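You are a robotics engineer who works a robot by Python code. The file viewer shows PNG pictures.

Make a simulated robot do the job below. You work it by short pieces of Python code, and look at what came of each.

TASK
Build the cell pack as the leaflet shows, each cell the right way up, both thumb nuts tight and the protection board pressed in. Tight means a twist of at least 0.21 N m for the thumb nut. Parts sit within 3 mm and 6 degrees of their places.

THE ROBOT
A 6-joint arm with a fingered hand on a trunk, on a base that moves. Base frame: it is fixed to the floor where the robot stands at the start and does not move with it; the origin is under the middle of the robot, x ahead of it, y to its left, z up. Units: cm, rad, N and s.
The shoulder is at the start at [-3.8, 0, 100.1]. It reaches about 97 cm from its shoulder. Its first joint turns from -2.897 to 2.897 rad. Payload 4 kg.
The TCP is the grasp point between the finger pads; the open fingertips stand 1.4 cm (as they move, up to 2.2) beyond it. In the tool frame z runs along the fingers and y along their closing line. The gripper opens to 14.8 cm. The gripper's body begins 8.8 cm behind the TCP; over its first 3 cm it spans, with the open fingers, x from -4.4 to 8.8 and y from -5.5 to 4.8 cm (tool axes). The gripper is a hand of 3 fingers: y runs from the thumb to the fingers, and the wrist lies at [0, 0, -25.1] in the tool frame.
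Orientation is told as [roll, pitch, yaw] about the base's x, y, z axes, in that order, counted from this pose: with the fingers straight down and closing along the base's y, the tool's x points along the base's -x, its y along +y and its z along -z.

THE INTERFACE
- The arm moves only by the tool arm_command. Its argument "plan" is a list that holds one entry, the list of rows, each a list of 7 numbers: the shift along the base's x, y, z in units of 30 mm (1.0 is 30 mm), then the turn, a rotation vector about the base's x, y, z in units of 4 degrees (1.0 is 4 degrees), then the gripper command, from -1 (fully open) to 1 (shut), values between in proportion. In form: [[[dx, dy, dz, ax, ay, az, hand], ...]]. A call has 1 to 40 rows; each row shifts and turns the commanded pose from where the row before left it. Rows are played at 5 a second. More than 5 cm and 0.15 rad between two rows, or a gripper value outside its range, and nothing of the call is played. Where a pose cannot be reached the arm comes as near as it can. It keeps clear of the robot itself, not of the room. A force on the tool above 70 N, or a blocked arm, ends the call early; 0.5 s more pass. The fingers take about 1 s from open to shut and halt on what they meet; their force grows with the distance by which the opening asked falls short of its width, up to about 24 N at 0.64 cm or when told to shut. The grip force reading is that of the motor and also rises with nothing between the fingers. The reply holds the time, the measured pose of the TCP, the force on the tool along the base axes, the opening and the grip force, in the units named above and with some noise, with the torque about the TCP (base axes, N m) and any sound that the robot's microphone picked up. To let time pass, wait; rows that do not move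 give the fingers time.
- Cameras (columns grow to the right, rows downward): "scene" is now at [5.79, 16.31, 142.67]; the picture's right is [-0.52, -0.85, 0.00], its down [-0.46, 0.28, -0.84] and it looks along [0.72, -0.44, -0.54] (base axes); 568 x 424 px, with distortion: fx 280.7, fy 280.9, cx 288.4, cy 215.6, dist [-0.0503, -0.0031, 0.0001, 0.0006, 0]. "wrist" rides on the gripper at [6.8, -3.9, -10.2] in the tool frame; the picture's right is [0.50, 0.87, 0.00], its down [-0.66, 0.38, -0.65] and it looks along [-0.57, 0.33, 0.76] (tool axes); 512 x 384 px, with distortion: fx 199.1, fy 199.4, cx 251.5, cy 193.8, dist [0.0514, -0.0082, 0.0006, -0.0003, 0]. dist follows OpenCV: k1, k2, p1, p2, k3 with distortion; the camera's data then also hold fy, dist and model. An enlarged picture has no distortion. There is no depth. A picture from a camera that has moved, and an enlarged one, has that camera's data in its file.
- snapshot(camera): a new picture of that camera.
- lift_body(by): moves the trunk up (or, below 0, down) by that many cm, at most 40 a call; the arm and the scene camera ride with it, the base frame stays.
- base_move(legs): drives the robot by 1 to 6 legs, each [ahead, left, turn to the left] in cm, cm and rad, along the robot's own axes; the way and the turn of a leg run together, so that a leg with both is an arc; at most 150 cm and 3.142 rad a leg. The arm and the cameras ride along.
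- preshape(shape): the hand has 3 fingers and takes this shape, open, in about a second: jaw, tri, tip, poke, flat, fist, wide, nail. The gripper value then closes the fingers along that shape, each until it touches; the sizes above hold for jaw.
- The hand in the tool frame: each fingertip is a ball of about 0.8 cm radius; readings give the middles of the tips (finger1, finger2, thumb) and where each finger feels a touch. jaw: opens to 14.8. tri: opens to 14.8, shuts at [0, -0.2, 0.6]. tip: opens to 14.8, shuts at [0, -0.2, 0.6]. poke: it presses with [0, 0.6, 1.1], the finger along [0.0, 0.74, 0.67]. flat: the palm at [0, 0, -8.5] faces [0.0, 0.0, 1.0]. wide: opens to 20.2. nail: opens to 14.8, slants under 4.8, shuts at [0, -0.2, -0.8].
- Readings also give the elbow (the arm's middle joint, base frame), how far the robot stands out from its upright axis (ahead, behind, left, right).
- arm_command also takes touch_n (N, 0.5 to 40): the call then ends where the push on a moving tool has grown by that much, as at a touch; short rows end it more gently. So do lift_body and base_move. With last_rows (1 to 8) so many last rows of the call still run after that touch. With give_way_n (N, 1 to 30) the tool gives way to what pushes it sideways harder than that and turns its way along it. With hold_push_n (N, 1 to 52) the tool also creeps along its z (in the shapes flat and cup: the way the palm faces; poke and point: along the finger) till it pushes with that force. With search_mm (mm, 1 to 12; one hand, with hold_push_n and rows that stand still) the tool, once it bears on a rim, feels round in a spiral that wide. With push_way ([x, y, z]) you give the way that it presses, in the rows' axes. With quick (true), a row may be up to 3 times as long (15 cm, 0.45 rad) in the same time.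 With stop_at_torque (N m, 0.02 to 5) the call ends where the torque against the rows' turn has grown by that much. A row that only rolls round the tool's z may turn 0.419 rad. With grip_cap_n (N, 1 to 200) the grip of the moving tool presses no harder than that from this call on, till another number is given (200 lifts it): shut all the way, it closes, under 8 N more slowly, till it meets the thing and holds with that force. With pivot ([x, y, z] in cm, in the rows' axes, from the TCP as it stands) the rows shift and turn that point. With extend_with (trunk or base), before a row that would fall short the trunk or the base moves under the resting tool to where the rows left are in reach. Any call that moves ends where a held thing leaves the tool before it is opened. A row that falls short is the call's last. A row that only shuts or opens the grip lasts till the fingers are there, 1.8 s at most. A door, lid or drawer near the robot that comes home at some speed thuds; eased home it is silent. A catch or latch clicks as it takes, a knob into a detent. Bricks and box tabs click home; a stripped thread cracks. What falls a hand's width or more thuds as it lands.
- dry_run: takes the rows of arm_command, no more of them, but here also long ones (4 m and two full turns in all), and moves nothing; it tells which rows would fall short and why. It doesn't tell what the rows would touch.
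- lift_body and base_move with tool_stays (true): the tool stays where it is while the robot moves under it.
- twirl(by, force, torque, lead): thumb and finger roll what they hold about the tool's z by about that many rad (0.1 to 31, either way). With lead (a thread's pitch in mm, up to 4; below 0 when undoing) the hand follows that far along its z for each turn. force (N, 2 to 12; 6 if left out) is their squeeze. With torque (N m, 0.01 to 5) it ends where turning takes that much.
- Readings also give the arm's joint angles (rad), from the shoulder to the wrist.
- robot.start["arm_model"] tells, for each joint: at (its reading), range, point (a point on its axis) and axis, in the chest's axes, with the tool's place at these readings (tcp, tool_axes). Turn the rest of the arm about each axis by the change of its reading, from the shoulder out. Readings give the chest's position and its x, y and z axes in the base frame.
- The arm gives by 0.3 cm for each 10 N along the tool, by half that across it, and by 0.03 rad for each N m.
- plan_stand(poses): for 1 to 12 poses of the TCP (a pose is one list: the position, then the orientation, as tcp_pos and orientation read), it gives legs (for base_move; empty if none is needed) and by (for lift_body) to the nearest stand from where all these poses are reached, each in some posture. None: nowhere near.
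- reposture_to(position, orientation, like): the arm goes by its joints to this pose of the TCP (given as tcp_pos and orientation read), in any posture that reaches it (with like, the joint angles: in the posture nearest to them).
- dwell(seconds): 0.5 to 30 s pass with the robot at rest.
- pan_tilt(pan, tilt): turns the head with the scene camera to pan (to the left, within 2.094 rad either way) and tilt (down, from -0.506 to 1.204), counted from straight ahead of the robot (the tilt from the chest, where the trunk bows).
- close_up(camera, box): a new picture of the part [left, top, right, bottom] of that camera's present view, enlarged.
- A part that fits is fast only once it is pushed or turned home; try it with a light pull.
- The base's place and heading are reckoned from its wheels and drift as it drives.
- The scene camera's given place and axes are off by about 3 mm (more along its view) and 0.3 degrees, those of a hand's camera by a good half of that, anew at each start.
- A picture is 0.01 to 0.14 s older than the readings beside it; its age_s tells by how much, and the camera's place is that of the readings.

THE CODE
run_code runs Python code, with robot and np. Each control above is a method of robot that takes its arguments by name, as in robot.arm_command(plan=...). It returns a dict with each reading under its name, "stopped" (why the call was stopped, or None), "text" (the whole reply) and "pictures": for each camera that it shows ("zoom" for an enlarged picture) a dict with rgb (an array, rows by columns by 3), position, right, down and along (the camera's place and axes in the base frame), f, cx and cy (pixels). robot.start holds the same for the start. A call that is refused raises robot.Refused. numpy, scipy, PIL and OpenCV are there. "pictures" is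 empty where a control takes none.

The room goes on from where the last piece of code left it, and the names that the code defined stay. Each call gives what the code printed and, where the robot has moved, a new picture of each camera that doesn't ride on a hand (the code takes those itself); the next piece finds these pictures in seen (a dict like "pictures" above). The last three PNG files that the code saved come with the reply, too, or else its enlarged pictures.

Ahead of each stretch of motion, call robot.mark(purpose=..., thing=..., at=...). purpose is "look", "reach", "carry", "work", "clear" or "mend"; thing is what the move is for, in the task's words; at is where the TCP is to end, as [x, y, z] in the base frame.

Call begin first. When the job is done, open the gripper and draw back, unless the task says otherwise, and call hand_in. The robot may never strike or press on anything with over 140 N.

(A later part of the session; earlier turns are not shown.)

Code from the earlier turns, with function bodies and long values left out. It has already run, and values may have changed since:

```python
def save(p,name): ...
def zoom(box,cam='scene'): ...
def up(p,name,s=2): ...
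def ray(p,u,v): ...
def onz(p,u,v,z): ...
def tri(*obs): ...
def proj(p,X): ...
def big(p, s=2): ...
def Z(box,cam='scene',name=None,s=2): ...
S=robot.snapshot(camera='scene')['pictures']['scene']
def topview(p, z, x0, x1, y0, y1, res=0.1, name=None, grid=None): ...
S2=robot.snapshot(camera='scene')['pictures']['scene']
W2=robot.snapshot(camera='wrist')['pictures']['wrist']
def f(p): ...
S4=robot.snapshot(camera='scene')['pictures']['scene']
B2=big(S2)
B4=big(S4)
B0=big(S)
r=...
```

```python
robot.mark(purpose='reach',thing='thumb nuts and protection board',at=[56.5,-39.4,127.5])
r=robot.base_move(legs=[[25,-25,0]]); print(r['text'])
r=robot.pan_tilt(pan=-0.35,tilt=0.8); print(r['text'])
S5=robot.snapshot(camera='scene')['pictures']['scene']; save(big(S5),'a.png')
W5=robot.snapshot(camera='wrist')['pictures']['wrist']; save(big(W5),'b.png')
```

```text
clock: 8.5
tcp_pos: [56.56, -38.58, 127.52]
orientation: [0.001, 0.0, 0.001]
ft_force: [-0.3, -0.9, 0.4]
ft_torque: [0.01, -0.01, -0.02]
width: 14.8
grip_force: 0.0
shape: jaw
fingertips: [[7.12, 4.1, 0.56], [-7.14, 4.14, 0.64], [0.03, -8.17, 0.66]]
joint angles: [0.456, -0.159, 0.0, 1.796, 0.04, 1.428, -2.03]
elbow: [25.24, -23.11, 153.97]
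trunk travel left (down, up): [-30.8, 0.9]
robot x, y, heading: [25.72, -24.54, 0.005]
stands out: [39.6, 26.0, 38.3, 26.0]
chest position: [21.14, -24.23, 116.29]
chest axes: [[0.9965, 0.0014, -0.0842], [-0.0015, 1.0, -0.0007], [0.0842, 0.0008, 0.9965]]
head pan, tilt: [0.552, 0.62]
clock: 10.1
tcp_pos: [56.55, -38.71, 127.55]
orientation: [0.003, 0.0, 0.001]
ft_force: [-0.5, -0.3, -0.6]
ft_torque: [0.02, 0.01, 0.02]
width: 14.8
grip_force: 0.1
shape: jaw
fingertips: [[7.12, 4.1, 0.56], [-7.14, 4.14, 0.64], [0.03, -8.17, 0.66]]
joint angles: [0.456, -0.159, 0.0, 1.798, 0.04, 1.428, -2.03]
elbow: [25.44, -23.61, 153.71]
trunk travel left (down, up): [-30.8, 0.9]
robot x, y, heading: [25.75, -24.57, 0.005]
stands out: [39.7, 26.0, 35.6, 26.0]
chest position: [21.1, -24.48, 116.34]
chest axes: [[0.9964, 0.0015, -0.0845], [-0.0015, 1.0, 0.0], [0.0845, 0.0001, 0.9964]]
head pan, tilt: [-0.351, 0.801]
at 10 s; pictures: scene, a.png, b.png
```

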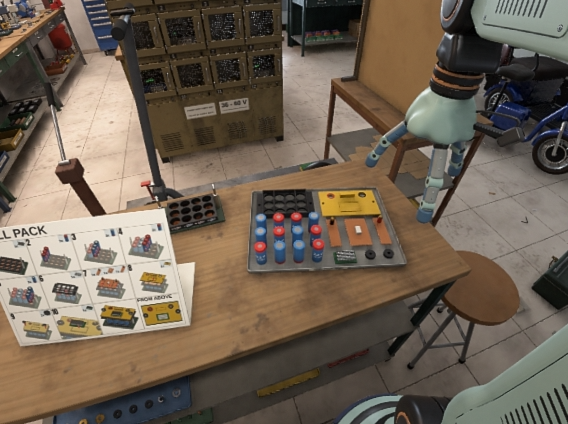

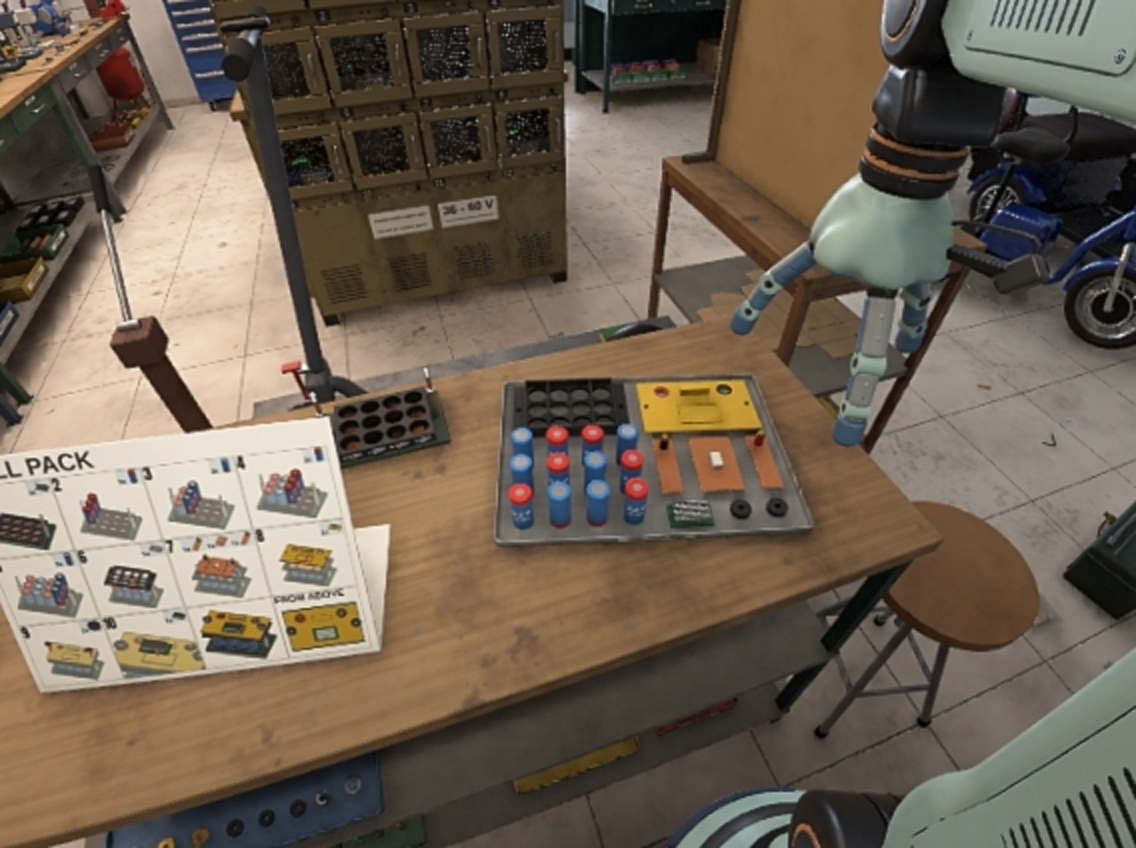

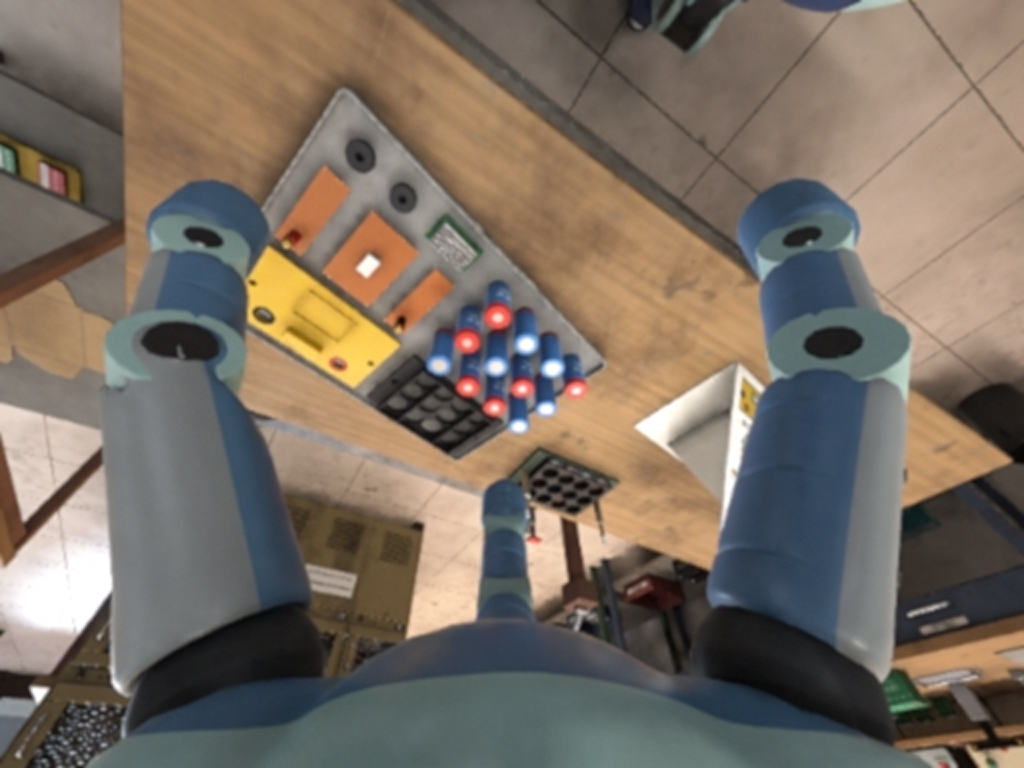

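```python
za=Z([110,150,240,230],'scene','a.png')
zb=Z([230,130,360,210],'scene','b.png')
zc=Z([110,190,290,290],'wrist','c.png')
```

```text
at 10 s; pictures: a.png, b.png, c.png
```

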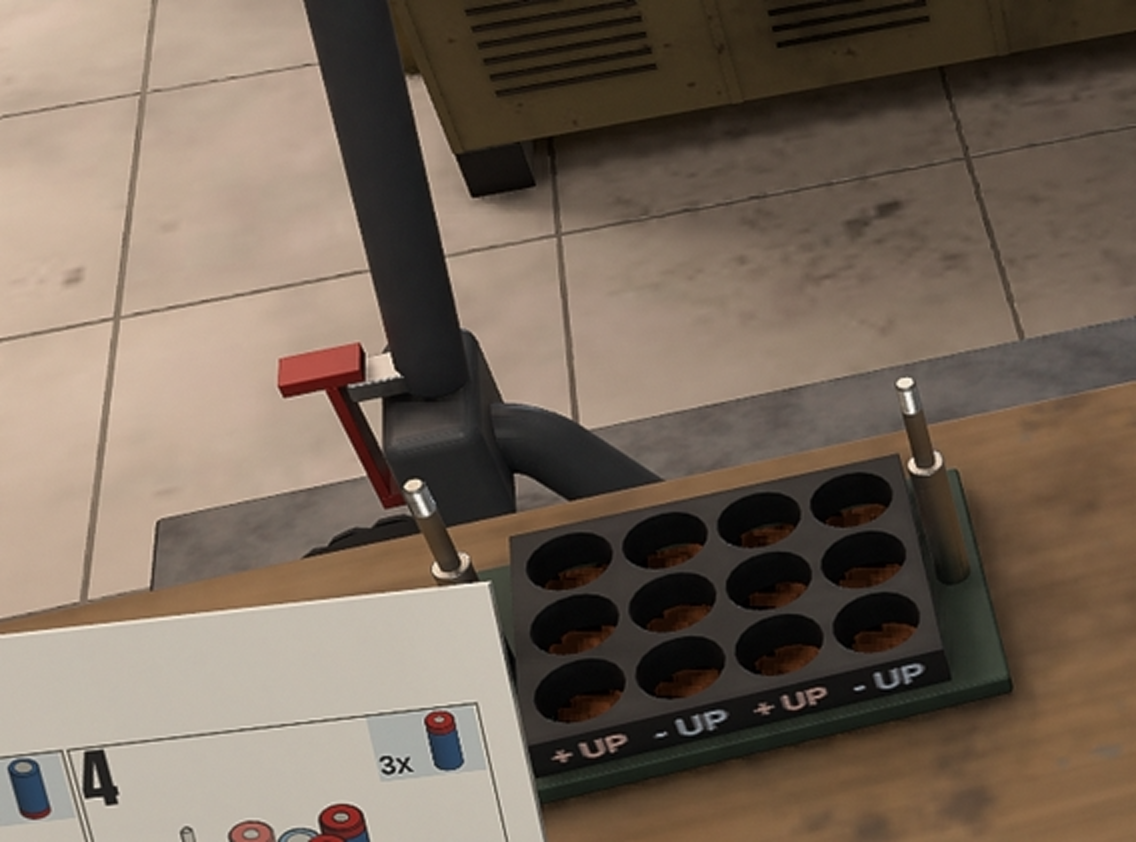

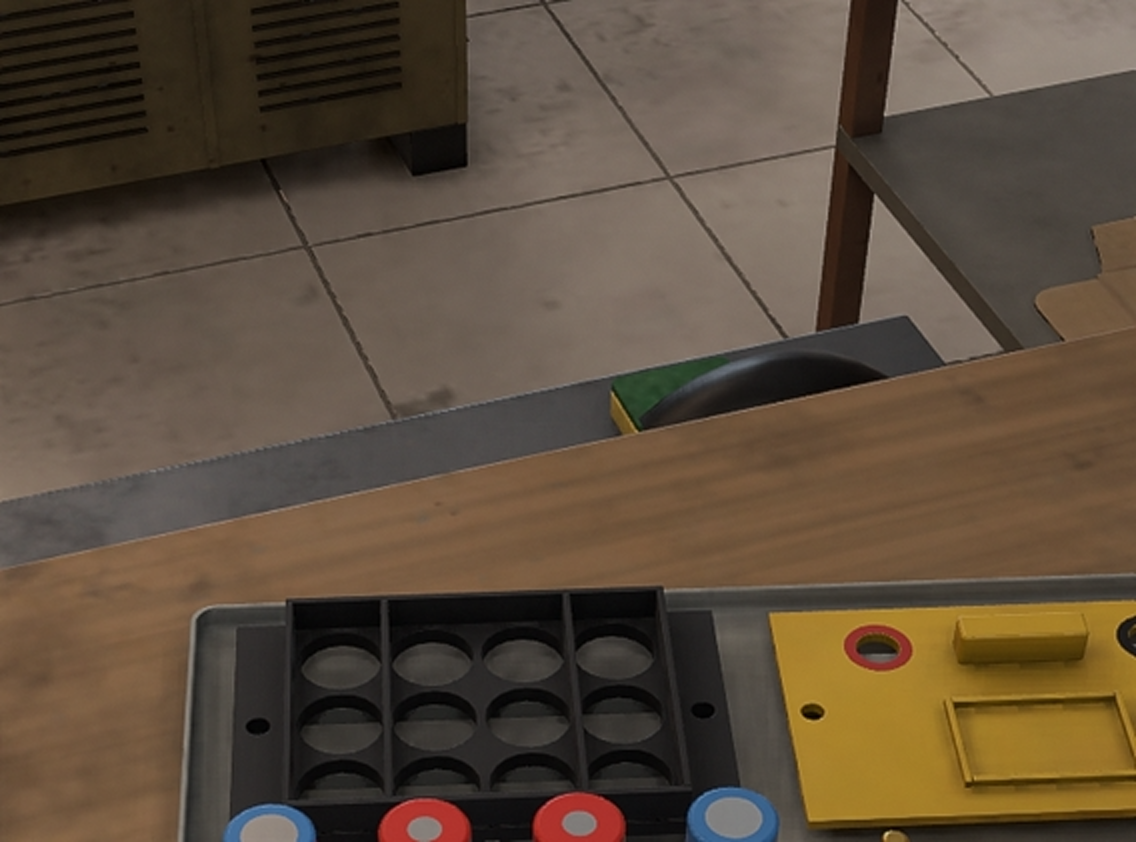

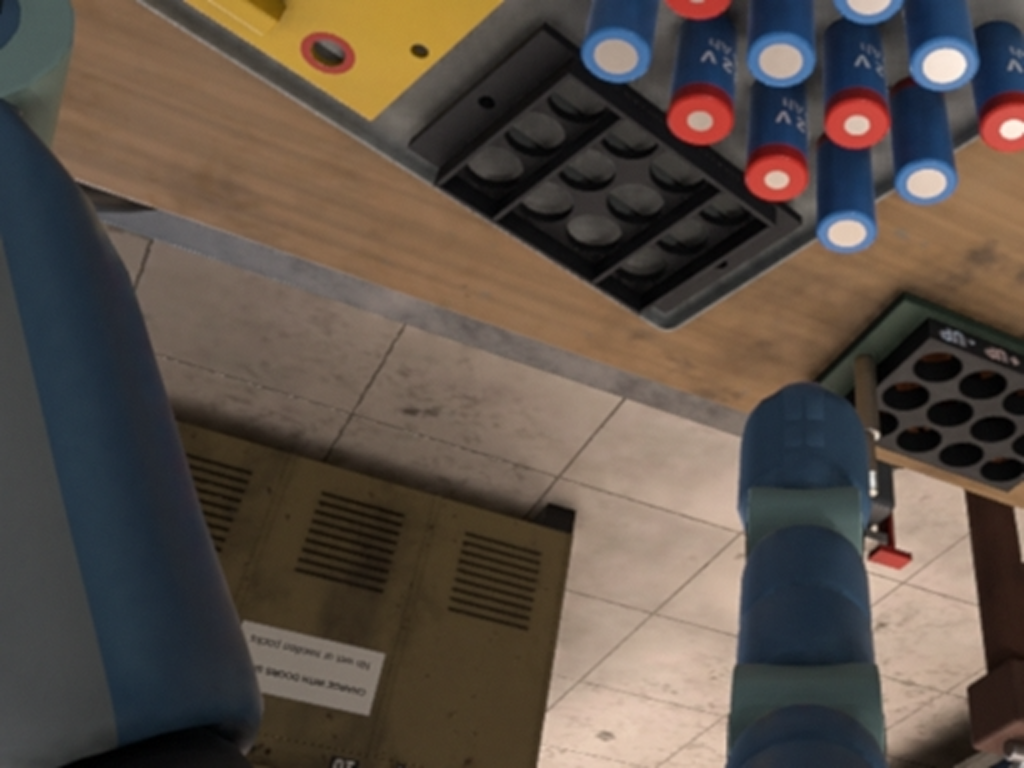

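```python
sH=Z([150,175,240,242],'scene','a.png')
wH=Z([245,210,320,280],'wrist','b.png')
print(sH['rgb'].shape,wH['rgb'].shape,sH['position'],wH['position'])
wL=Z([300,160,400,280],'wrist','c.png')
```

```text
(842, 1136, 3) (768, 1024, 3) [ 29.66  -6.23 156.69] [ 49.95 -42.7  137.73]
at 10 s; pictures: a.png, b.png, c.png
```

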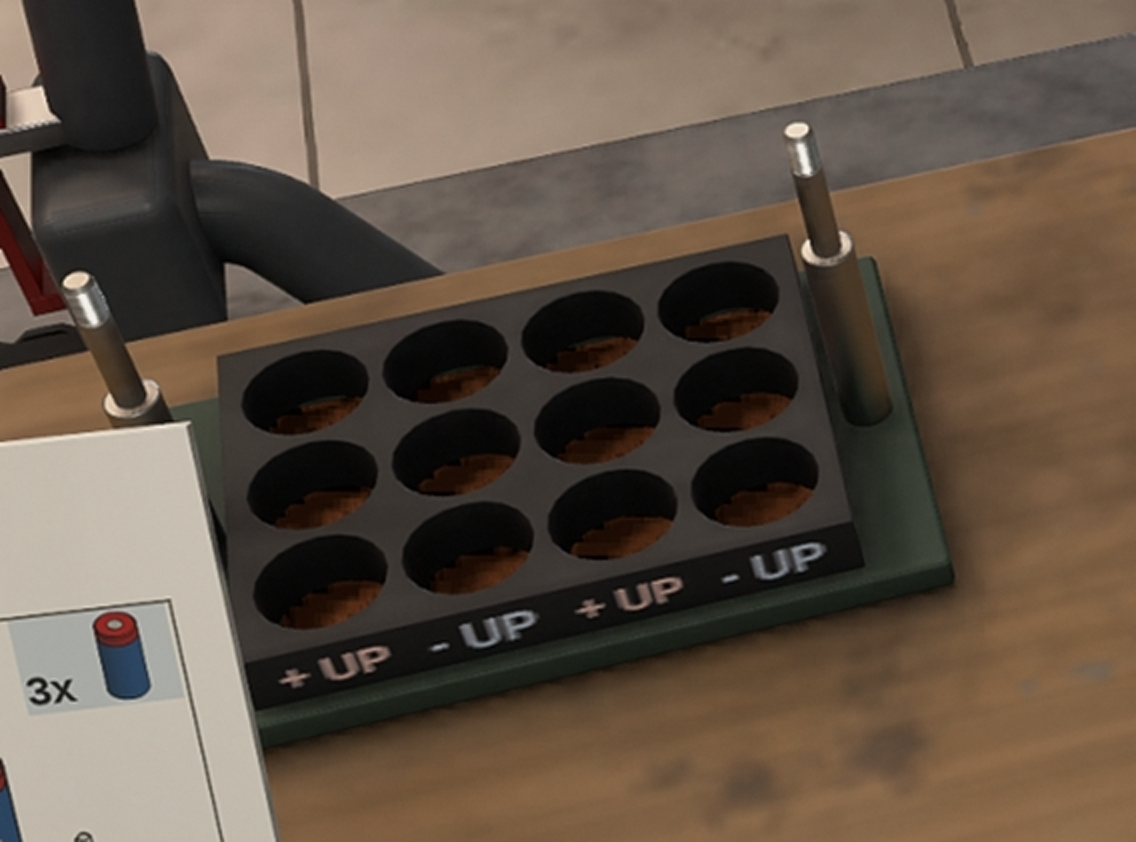

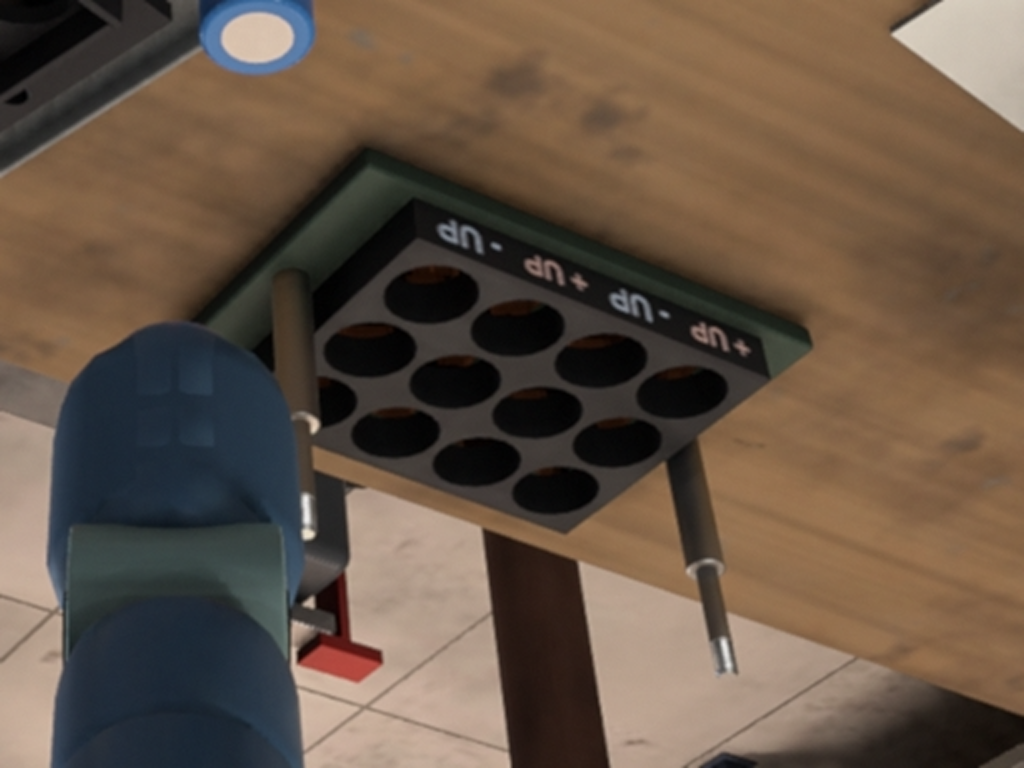

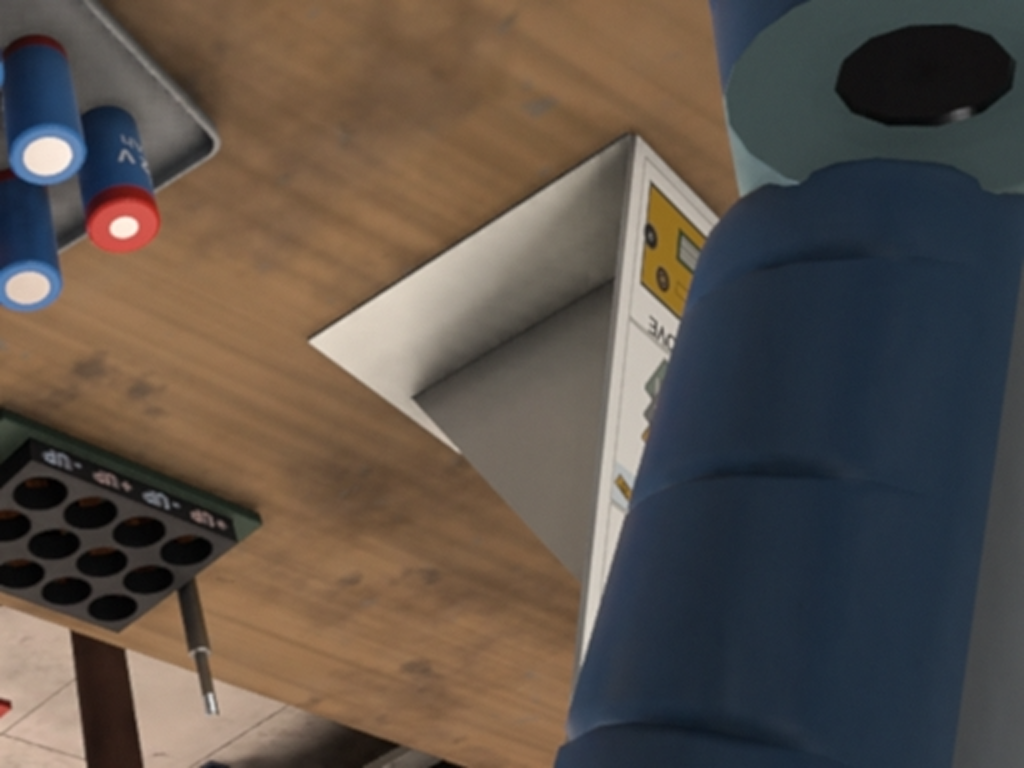

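```python
sC=Z([240,205,335,276],'scene','a.png')
sP=Z([315,200,410,271],'scene','b.png')
sF=Z([245,175,340,246],'scene','c.png')
sK=Z([305,175,400,246],'scene')
```

```text
at 10 s; pictures: a.png, b.png, c.png
```

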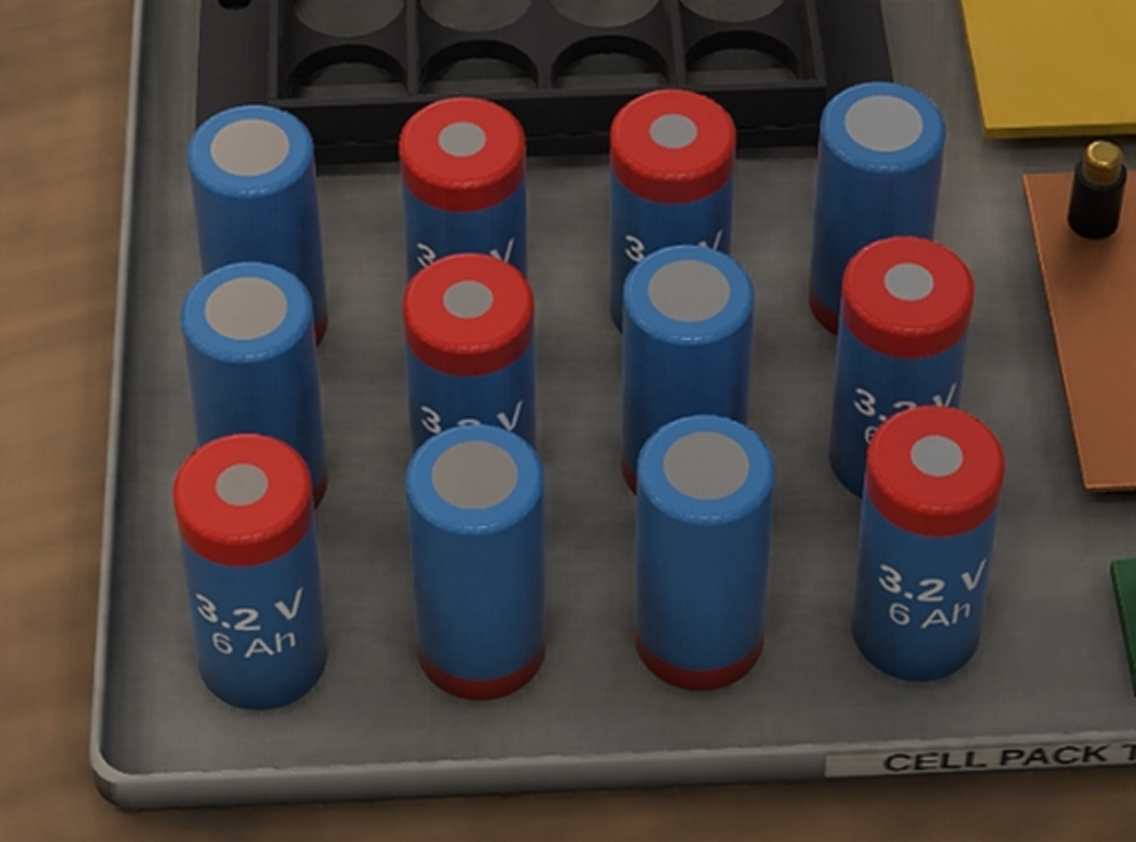

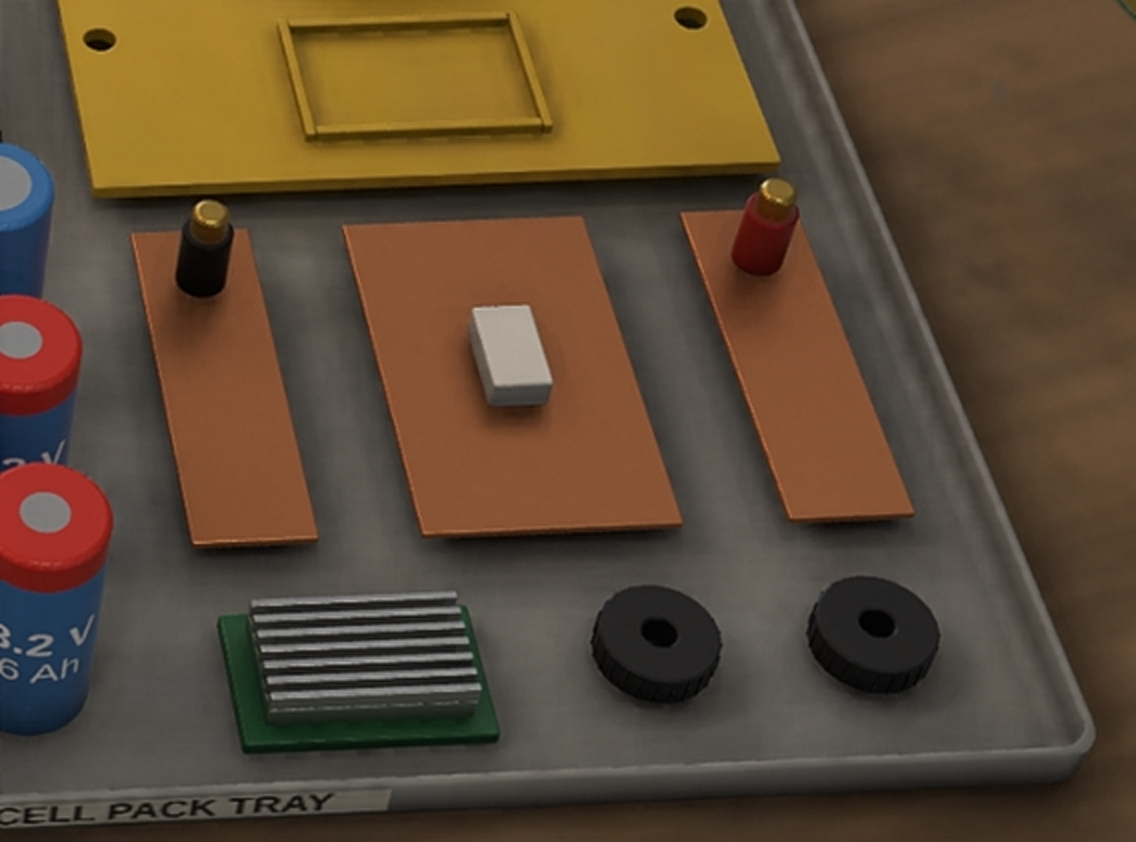

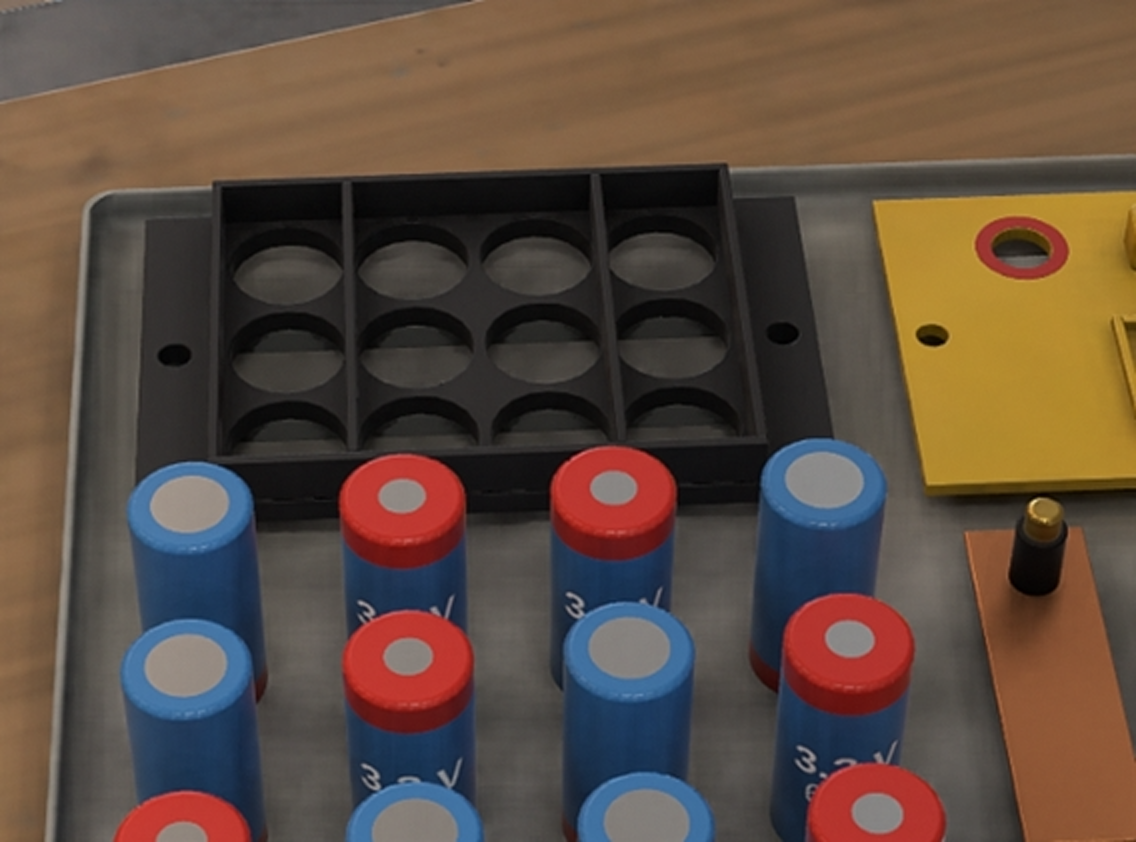

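```python
wC=Z([205,130,305,230],'wrist','a.png')
wP=Z([135,60,250,175],'wrist','b.png')
wK=Z([115,110,260,235],'wrist','c.png')
```

```text
at 10 s; pictures: a.png, b.png, c.png
```

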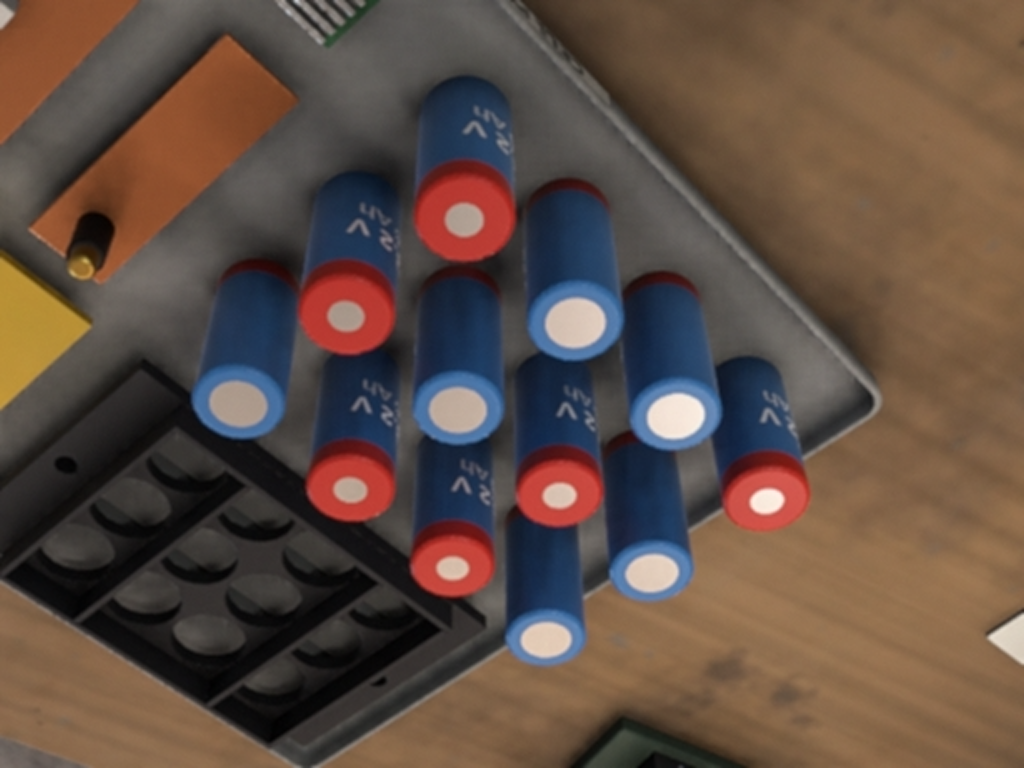

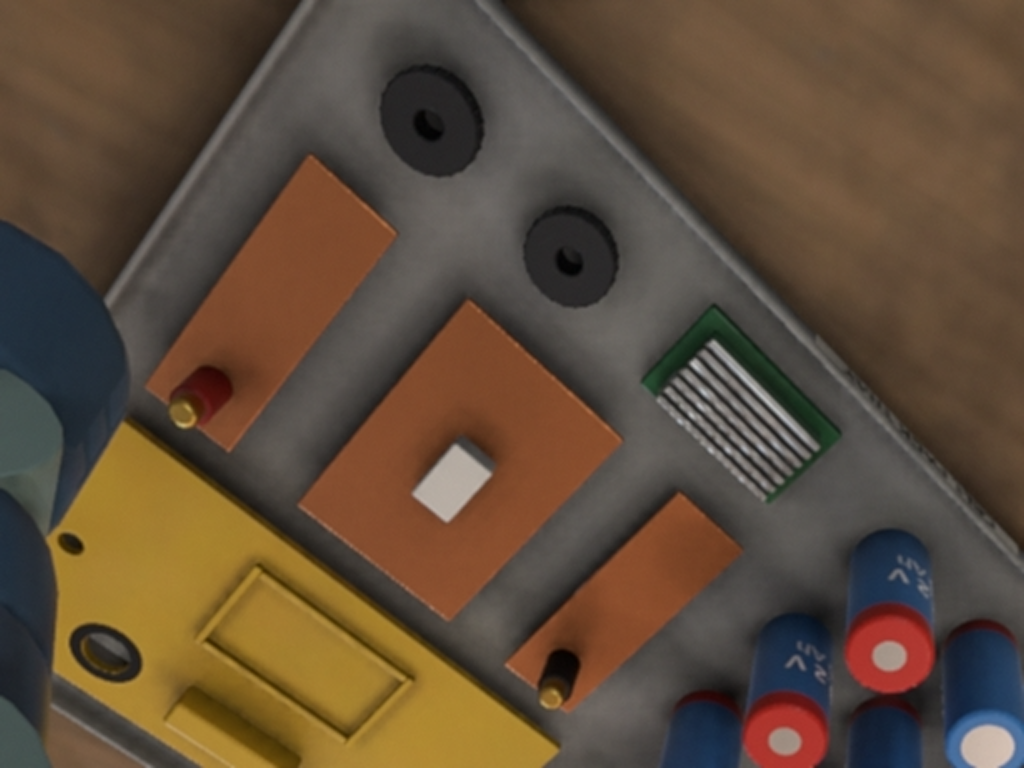

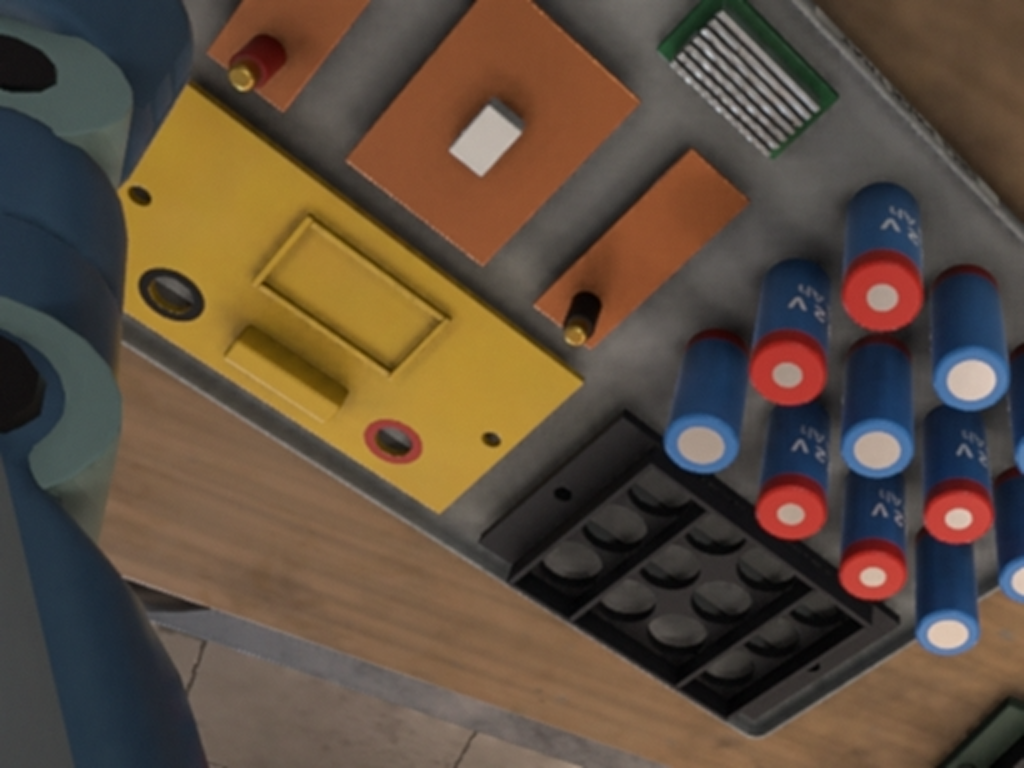

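```python
F={}
def T(n,*o):
    X,e=tri(*o); F[n]=X; print(n,X,np.round(e[0],2))
hs=[[(320,581),(467,548),(612,515),(755,482)],[(312,484),(456,451),(597,420),(736,390)],[(305,392),(445,361),(582,331),(718,302)]]
hw=[[(682,391),(601,360),(517,327),(431,294)],[(617,441),(537,411),(455,381),(370,349)],[(555,489),(476,461),(395,432),None]]
for i in range(3):
    for j in range(4):
        if hw[i][j]: T('h%d%d'%(i,j),(sH,*hs[i][j]),(wH,*hw[i][j]))
T('studR',(sH,797,131),(wH,308,535)); T('studL',(sH,78,282),(wH,727,673))
T('shR',(sH,827,248),(wH,306,424)); T('shL',(sH,132,400),(wH,706,568))
T('plateFR_top',(sH,950,560),(wH,366,165)); T('plateFR_bot',(sH,953,583),(wH,367,148))
T('blockFR_top',(sH,853,523),(wH,416,236)); T('blockFR_bot',(sH,864,566),(wH,415,198))
T('blockBL_top',(sH,218,356),(wH,565,533))
cs=[[(242,485),(474,475),(706,465),(937,456)],[(246,308),(468,299),(689,291),(909,282)],[(250,147),(462,139),(673,131),(884,123)]]
cw=[[(767,500),(676,416),(575,322),(464,219)],[(651,572),(559,495),(458,410),(346,316)],[(546,638),(452,567),(351,489),(238,404)]]
for i in range(3):
    for j in range(4): T('c%d%d'%(i,j),(sC,*cs[i][j]),(wC,*cw[i][j]))
T('nut1',(sP,659,632),(wP,569,261)); T('nut2',(sP,877,623),(wP,429,124))
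T('postK',(sP,210,212),(wP,551,696)); T('postR',(sP,777,191),(wP,183,413))
for n,a,b in (('K_fl',(192,542),(742,549)),('K_fr',(317,539),(680,492)),('K_bl',(132,234),(567,712)),('K_br',(247,229),(506,666)),
              ('M_fl',(422,533),(623,440)),('M_fr',(681,523),(469,300)),('M_bl',(343,226),(451,618)),('M_br',(583,216),(299,506)),
              ('R_fl',(789,518),(397,234)),('R_fr',(913,514),(311,155)),('R_bl',(681,213),(230,451)),
              ('blk_bl',(473,307),(448,521)),('blk_br',(529,305),(413,494)),('blk_fl',(494,388),(494,471)),('blk_fr',(552,385),(456,443)),
              ('pcb_fl',(243,745),(839,434)),('pcb_fr',(498,735),(714,307)),('pcb_br',(467,607),(643,381)),
              ('hs_bl',(251,600),(767,501)),('hs_br',(456,593),(657,399)),('hs_fr',(480,688),(713,340)),('hs_fl',(268,698),(823,448)),
              ('cov_fl',(93,188),(558,747)),('cov_hR',(690,17),(71,544)),('seat_fl',(305,133),(413,681)),('seat_fr',(551,123),(259,567)),('seat_bl',(278,20),(347,742)),('seat_br',(513,13),(197,641))):
    T(n,(sP,*a),(wP,*b))
T('cov_hL',(sF,932,335),(wK,491,439)); T('cov_bl',(sF,874,201),(wK,441,512)); T('cov_red',(sF,1022,247),(wK,393,441))
T('fr_hL',(sF,174,354),(wK,814,668)); T('fr_hR',(sF,782,333),(wK,563,493))
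T('fr_wBL',(sF,213,182),(wK,728,722)); T('fr_wBR',(sF,728,164),(wK,509,582)); T('fr_wFR',(sF,766,441),(wK,655,445));T('fr_wFL',(sF,211,460),(wK,876,625))
T('fr_pBR',(sF,795,197),(wK,480,542))
B5=big(S5)
T('leaf_foot',(B5,390,524),(wL,309,342)); T('leaf_front',(B5,381,651),(wL,632,133))
T('tray_fl',(sC,98,770),(wC,879,398))
save(sK,'a.png')
```

```text
h00 [99.17  7.19 91.2 ] 0.19
h01 [99.12  3.52 91.19] 0.17
h02 [99.07 -0.17 91.16] 0.17
h03 [98.94 -3.88 91.23] 0.17
h10 [102.89   7.14  91.18] 0.2
h11 [102.82   3.43  91.2 ] 0.21
h12 [102.72  -0.26  91.23] 0.19
h13 [102.63  -3.95  91.23] 0.18
h20 [106.6    7.06  91.17] 0.19
h21 [106.54   3.37  91.19] 0.19
h22 [106.47  -0.31  91.2 ] 0.19
studR [102.4   -7.16  99.59] 0.17
studL [102.93  10.36  99.34] 0.18
shR [102.17  -7.18  95.7 ] 0.23
shL [102.91  10.36  95.35] 0.17
plateFR_top [96.15 -8.24 89.42] 0.17
plateFR_bot [96.08 -8.17 88.66] 0.14
blockFR_top [96.65 -6.06 91.16] 0.15
blockFR_bot [96.49 -6.05 89.67] 0.16
blockBL_top [108.83   9.19  91.21] 0.2
c00 [ 76.83 -15.16  95.7 ] 0.13
c01 [ 75.25 -20.29  95.75] 0.13
c02 [ 73.66 -25.44  95.77] 0.13
c03 [ 72.05 -30.57  95.83] 0.11
c10 [ 82.02 -16.74  95.66] 0.15
c11 [ 80.39 -21.88  95.75] 0.14
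c12 [ 78.77 -27.    95.81] 0.13
c13 [ 77.16 -32.13  95.86] 0.12
c20 [ 87.11 -18.32  95.71] 0.18
c21 [ 85.53 -23.46  95.73] 0.17
c22 [ 83.88 -28.57  95.83] 0.16
c23 [ 82.29 -33.71  95.89] 0.14
nut1 [ 67.2  -45.43  90.49] 0.1
nut2 [ 65.54 -50.58  90.61] 0.09
postK [ 81.96 -40.16  92.72] 0.2
postR [ 77.3  -54.69  93.  ] 0.15
K_fl [ 73.92 -36.03  90.01] 0.16
K_fr [ 72.91 -39.02  90.1 ] 0.12
K_bl [ 84.19 -39.17  90.06] 0.15
K_br [ 83.1  -42.11  90.34] 0.11
M_fl [ 72.11 -41.59  90.18] 0.13
M_fr [ 70.11 -47.9   90.29] 0.09
M_bl [ 82.23 -44.69  90.27] 0.2
M_br [ 80.21 -50.98  90.54] 0.1
R_fl [ 69.28 -50.57  90.31] 0.1
R_fr [ 68.28 -53.56  90.41] 0.07
R_bl [ 79.41 -53.64  90.47] 0.13
blk_bl [ 77.67 -45.99  91.27] 0.15
blk_br [ 77.22 -47.4   91.32] 0.12
blk_fl [ 75.05 -45.16  91.16] 0.15
blk_fr [ 74.7  -46.67  91.11] 0.11
pcb_fl [ 68.41 -34.82  89.18] 0.15
pcb_fr [ 66.46 -40.68  89.46] 0.08
pcb_br [ 69.98 -41.79  89.66] 0.12
hs_bl [ 71.25 -36.2   90.91] 0.11
hs_br [ 69.82 -41.15  90.77] 0.08
hs_fr [ 67.06 -40.3   90.76] 0.12
hs_fl [ 68.54 -35.33  90.76] 0.13
cov_fl [ 86.06 -38.86  90.12] 0.2
cov_hR [ 85.95 -57.94  90.74] 0.16
seat_fl [ 85.48 -45.11  90.72] 0.19
seat_fr [ 83.1  -51.56  91.17] 0.18
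seat_bl [ 90.04 -46.64  90.5 ] 0.26
seat_br [ 87.66 -52.97  90.99] 0.15
cov_hL [ 91.32 -41.46  90.35] 0.18
cov_bl [ 97.06 -42.2   90.49] 0.23
cov_red [ 93.75 -45.52  90.45] 0.2
fr_hL [ 97.71 -20.52  90.71] 0.17
fr_hR [ 92.64 -37.29  90.59] 0.2
fr_wBL [102.94 -23.31  92.08] 0.21
fr_wBR [ 98.21 -37.82  92.3 ] 0.23
fr_wFR [ 87.14 -34.59  91.75] 0.62
fr_wFL [ 91.55 -19.97  92.34] 0.26
fr_pBR [ 97.74 -39.88  90.81] 0.22
leaf_foot [83.07  3.4  88.68] 0.19
leaf_front [64.39  6.96 88.54] 0.11
tray_fl [ 74.32 -10.54  89.66] 0.29
at 10 s; pictures: a.png
```

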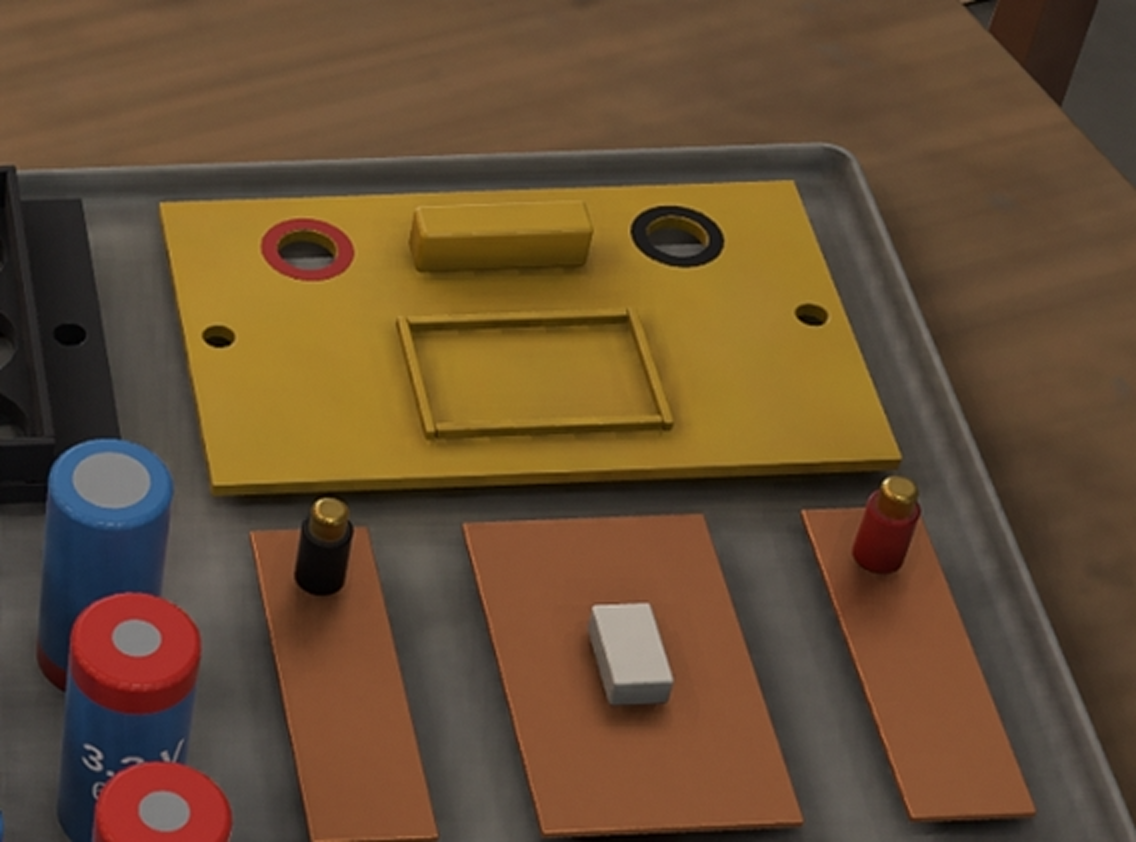

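```python
from scipy.spatial.transform import Rotation as Rot, Slerp
R0=np.diag([-1.,1,-1])
def Rof(r): return Rot.from_euler('xyz',r['orientation'])
def ori(yaw,lean=0,az=0):
    # degrees; lean tips the fingers toward azimuth az
    a=np.radians(az)
    return Rot.from_rotvec(np.radians(lean)*np.array([np.sin(a),-np.cos(a),0]))*Rot.from_euler('z',yaw,degrees=True)
def t2b(p,R,v): return np.array(p)+R.apply(np.atleast_2d(v)@R0.T).squeeze()
ST={'r':r,'g':-1.0}
def upd(r):
    ST['r']=r; return r
def show(r,extra=()):
    print('t',r['clock'],'tcp',r['tcp_pos'],'ori',np.degrees(r['orientation']).round(1),'F',r['ft_force'],'T',r['ft_torque'],'w',r['width'],'gf',r['grip_force'],'stop',r['stopped'])
    known={'clock','tcp_pos','orientation','ft_force','ft_torque','width','grip_force','shape','fingertips','joint angles','elbow','trunk travel left (down, up)','robot x, y, heading','stands out','chest position','chest axes','head pan, tilt','stopped','text','pictures'}
    for k in r:
        if k not in known or k in extra: print('   ',k,':',r[k])
robot.mark(purpose='reach',thing='cell holder (base of the pack)',at=[99.0,-0.2,91.0])
r=upd(robot.preshape(shape='poke')); print(r['text'])
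Z([350,20,550,240],'scene','a.png')
```

```text
clock: 11.7
tcp_pos: [56.55, -38.71, 127.55]
orientation: [0.003, 0.0, 0.001]
ft_force: [-0.8, 0.6, 0.3]
ft_torque: [0.01, -0.02, -0.01]
width: 0.0
grip_force: 0.1
shape: poke
fingertips: [[1.5, 0.88, -2.94], [-1.41, 0.88, -3.02], [-0.01, 0.41, 0.52]]
joint angles: [0.456, -0.159, 0.0, 1.798, 0.04, 1.428, -2.03]
elbow: [25.44, -23.61, 153.71]
trunk travel left (down, up): [-30.8, 0.9]
robot x, y, heading: [25.75, -24.57, 0.005]
stands out: [38.7, 26.0, 35.6, 26.0]
chest position: [21.1, -24.48, 116.34]
chest axes: [[0.9964, 0.0015, -0.0845], [-0.0015, 1.0, 0.0], [0.0845, 0.0001, 0.9964]]
head pan, tilt: [-0.351, 0.801]
at 12 s; pictures: scene, a.png
```

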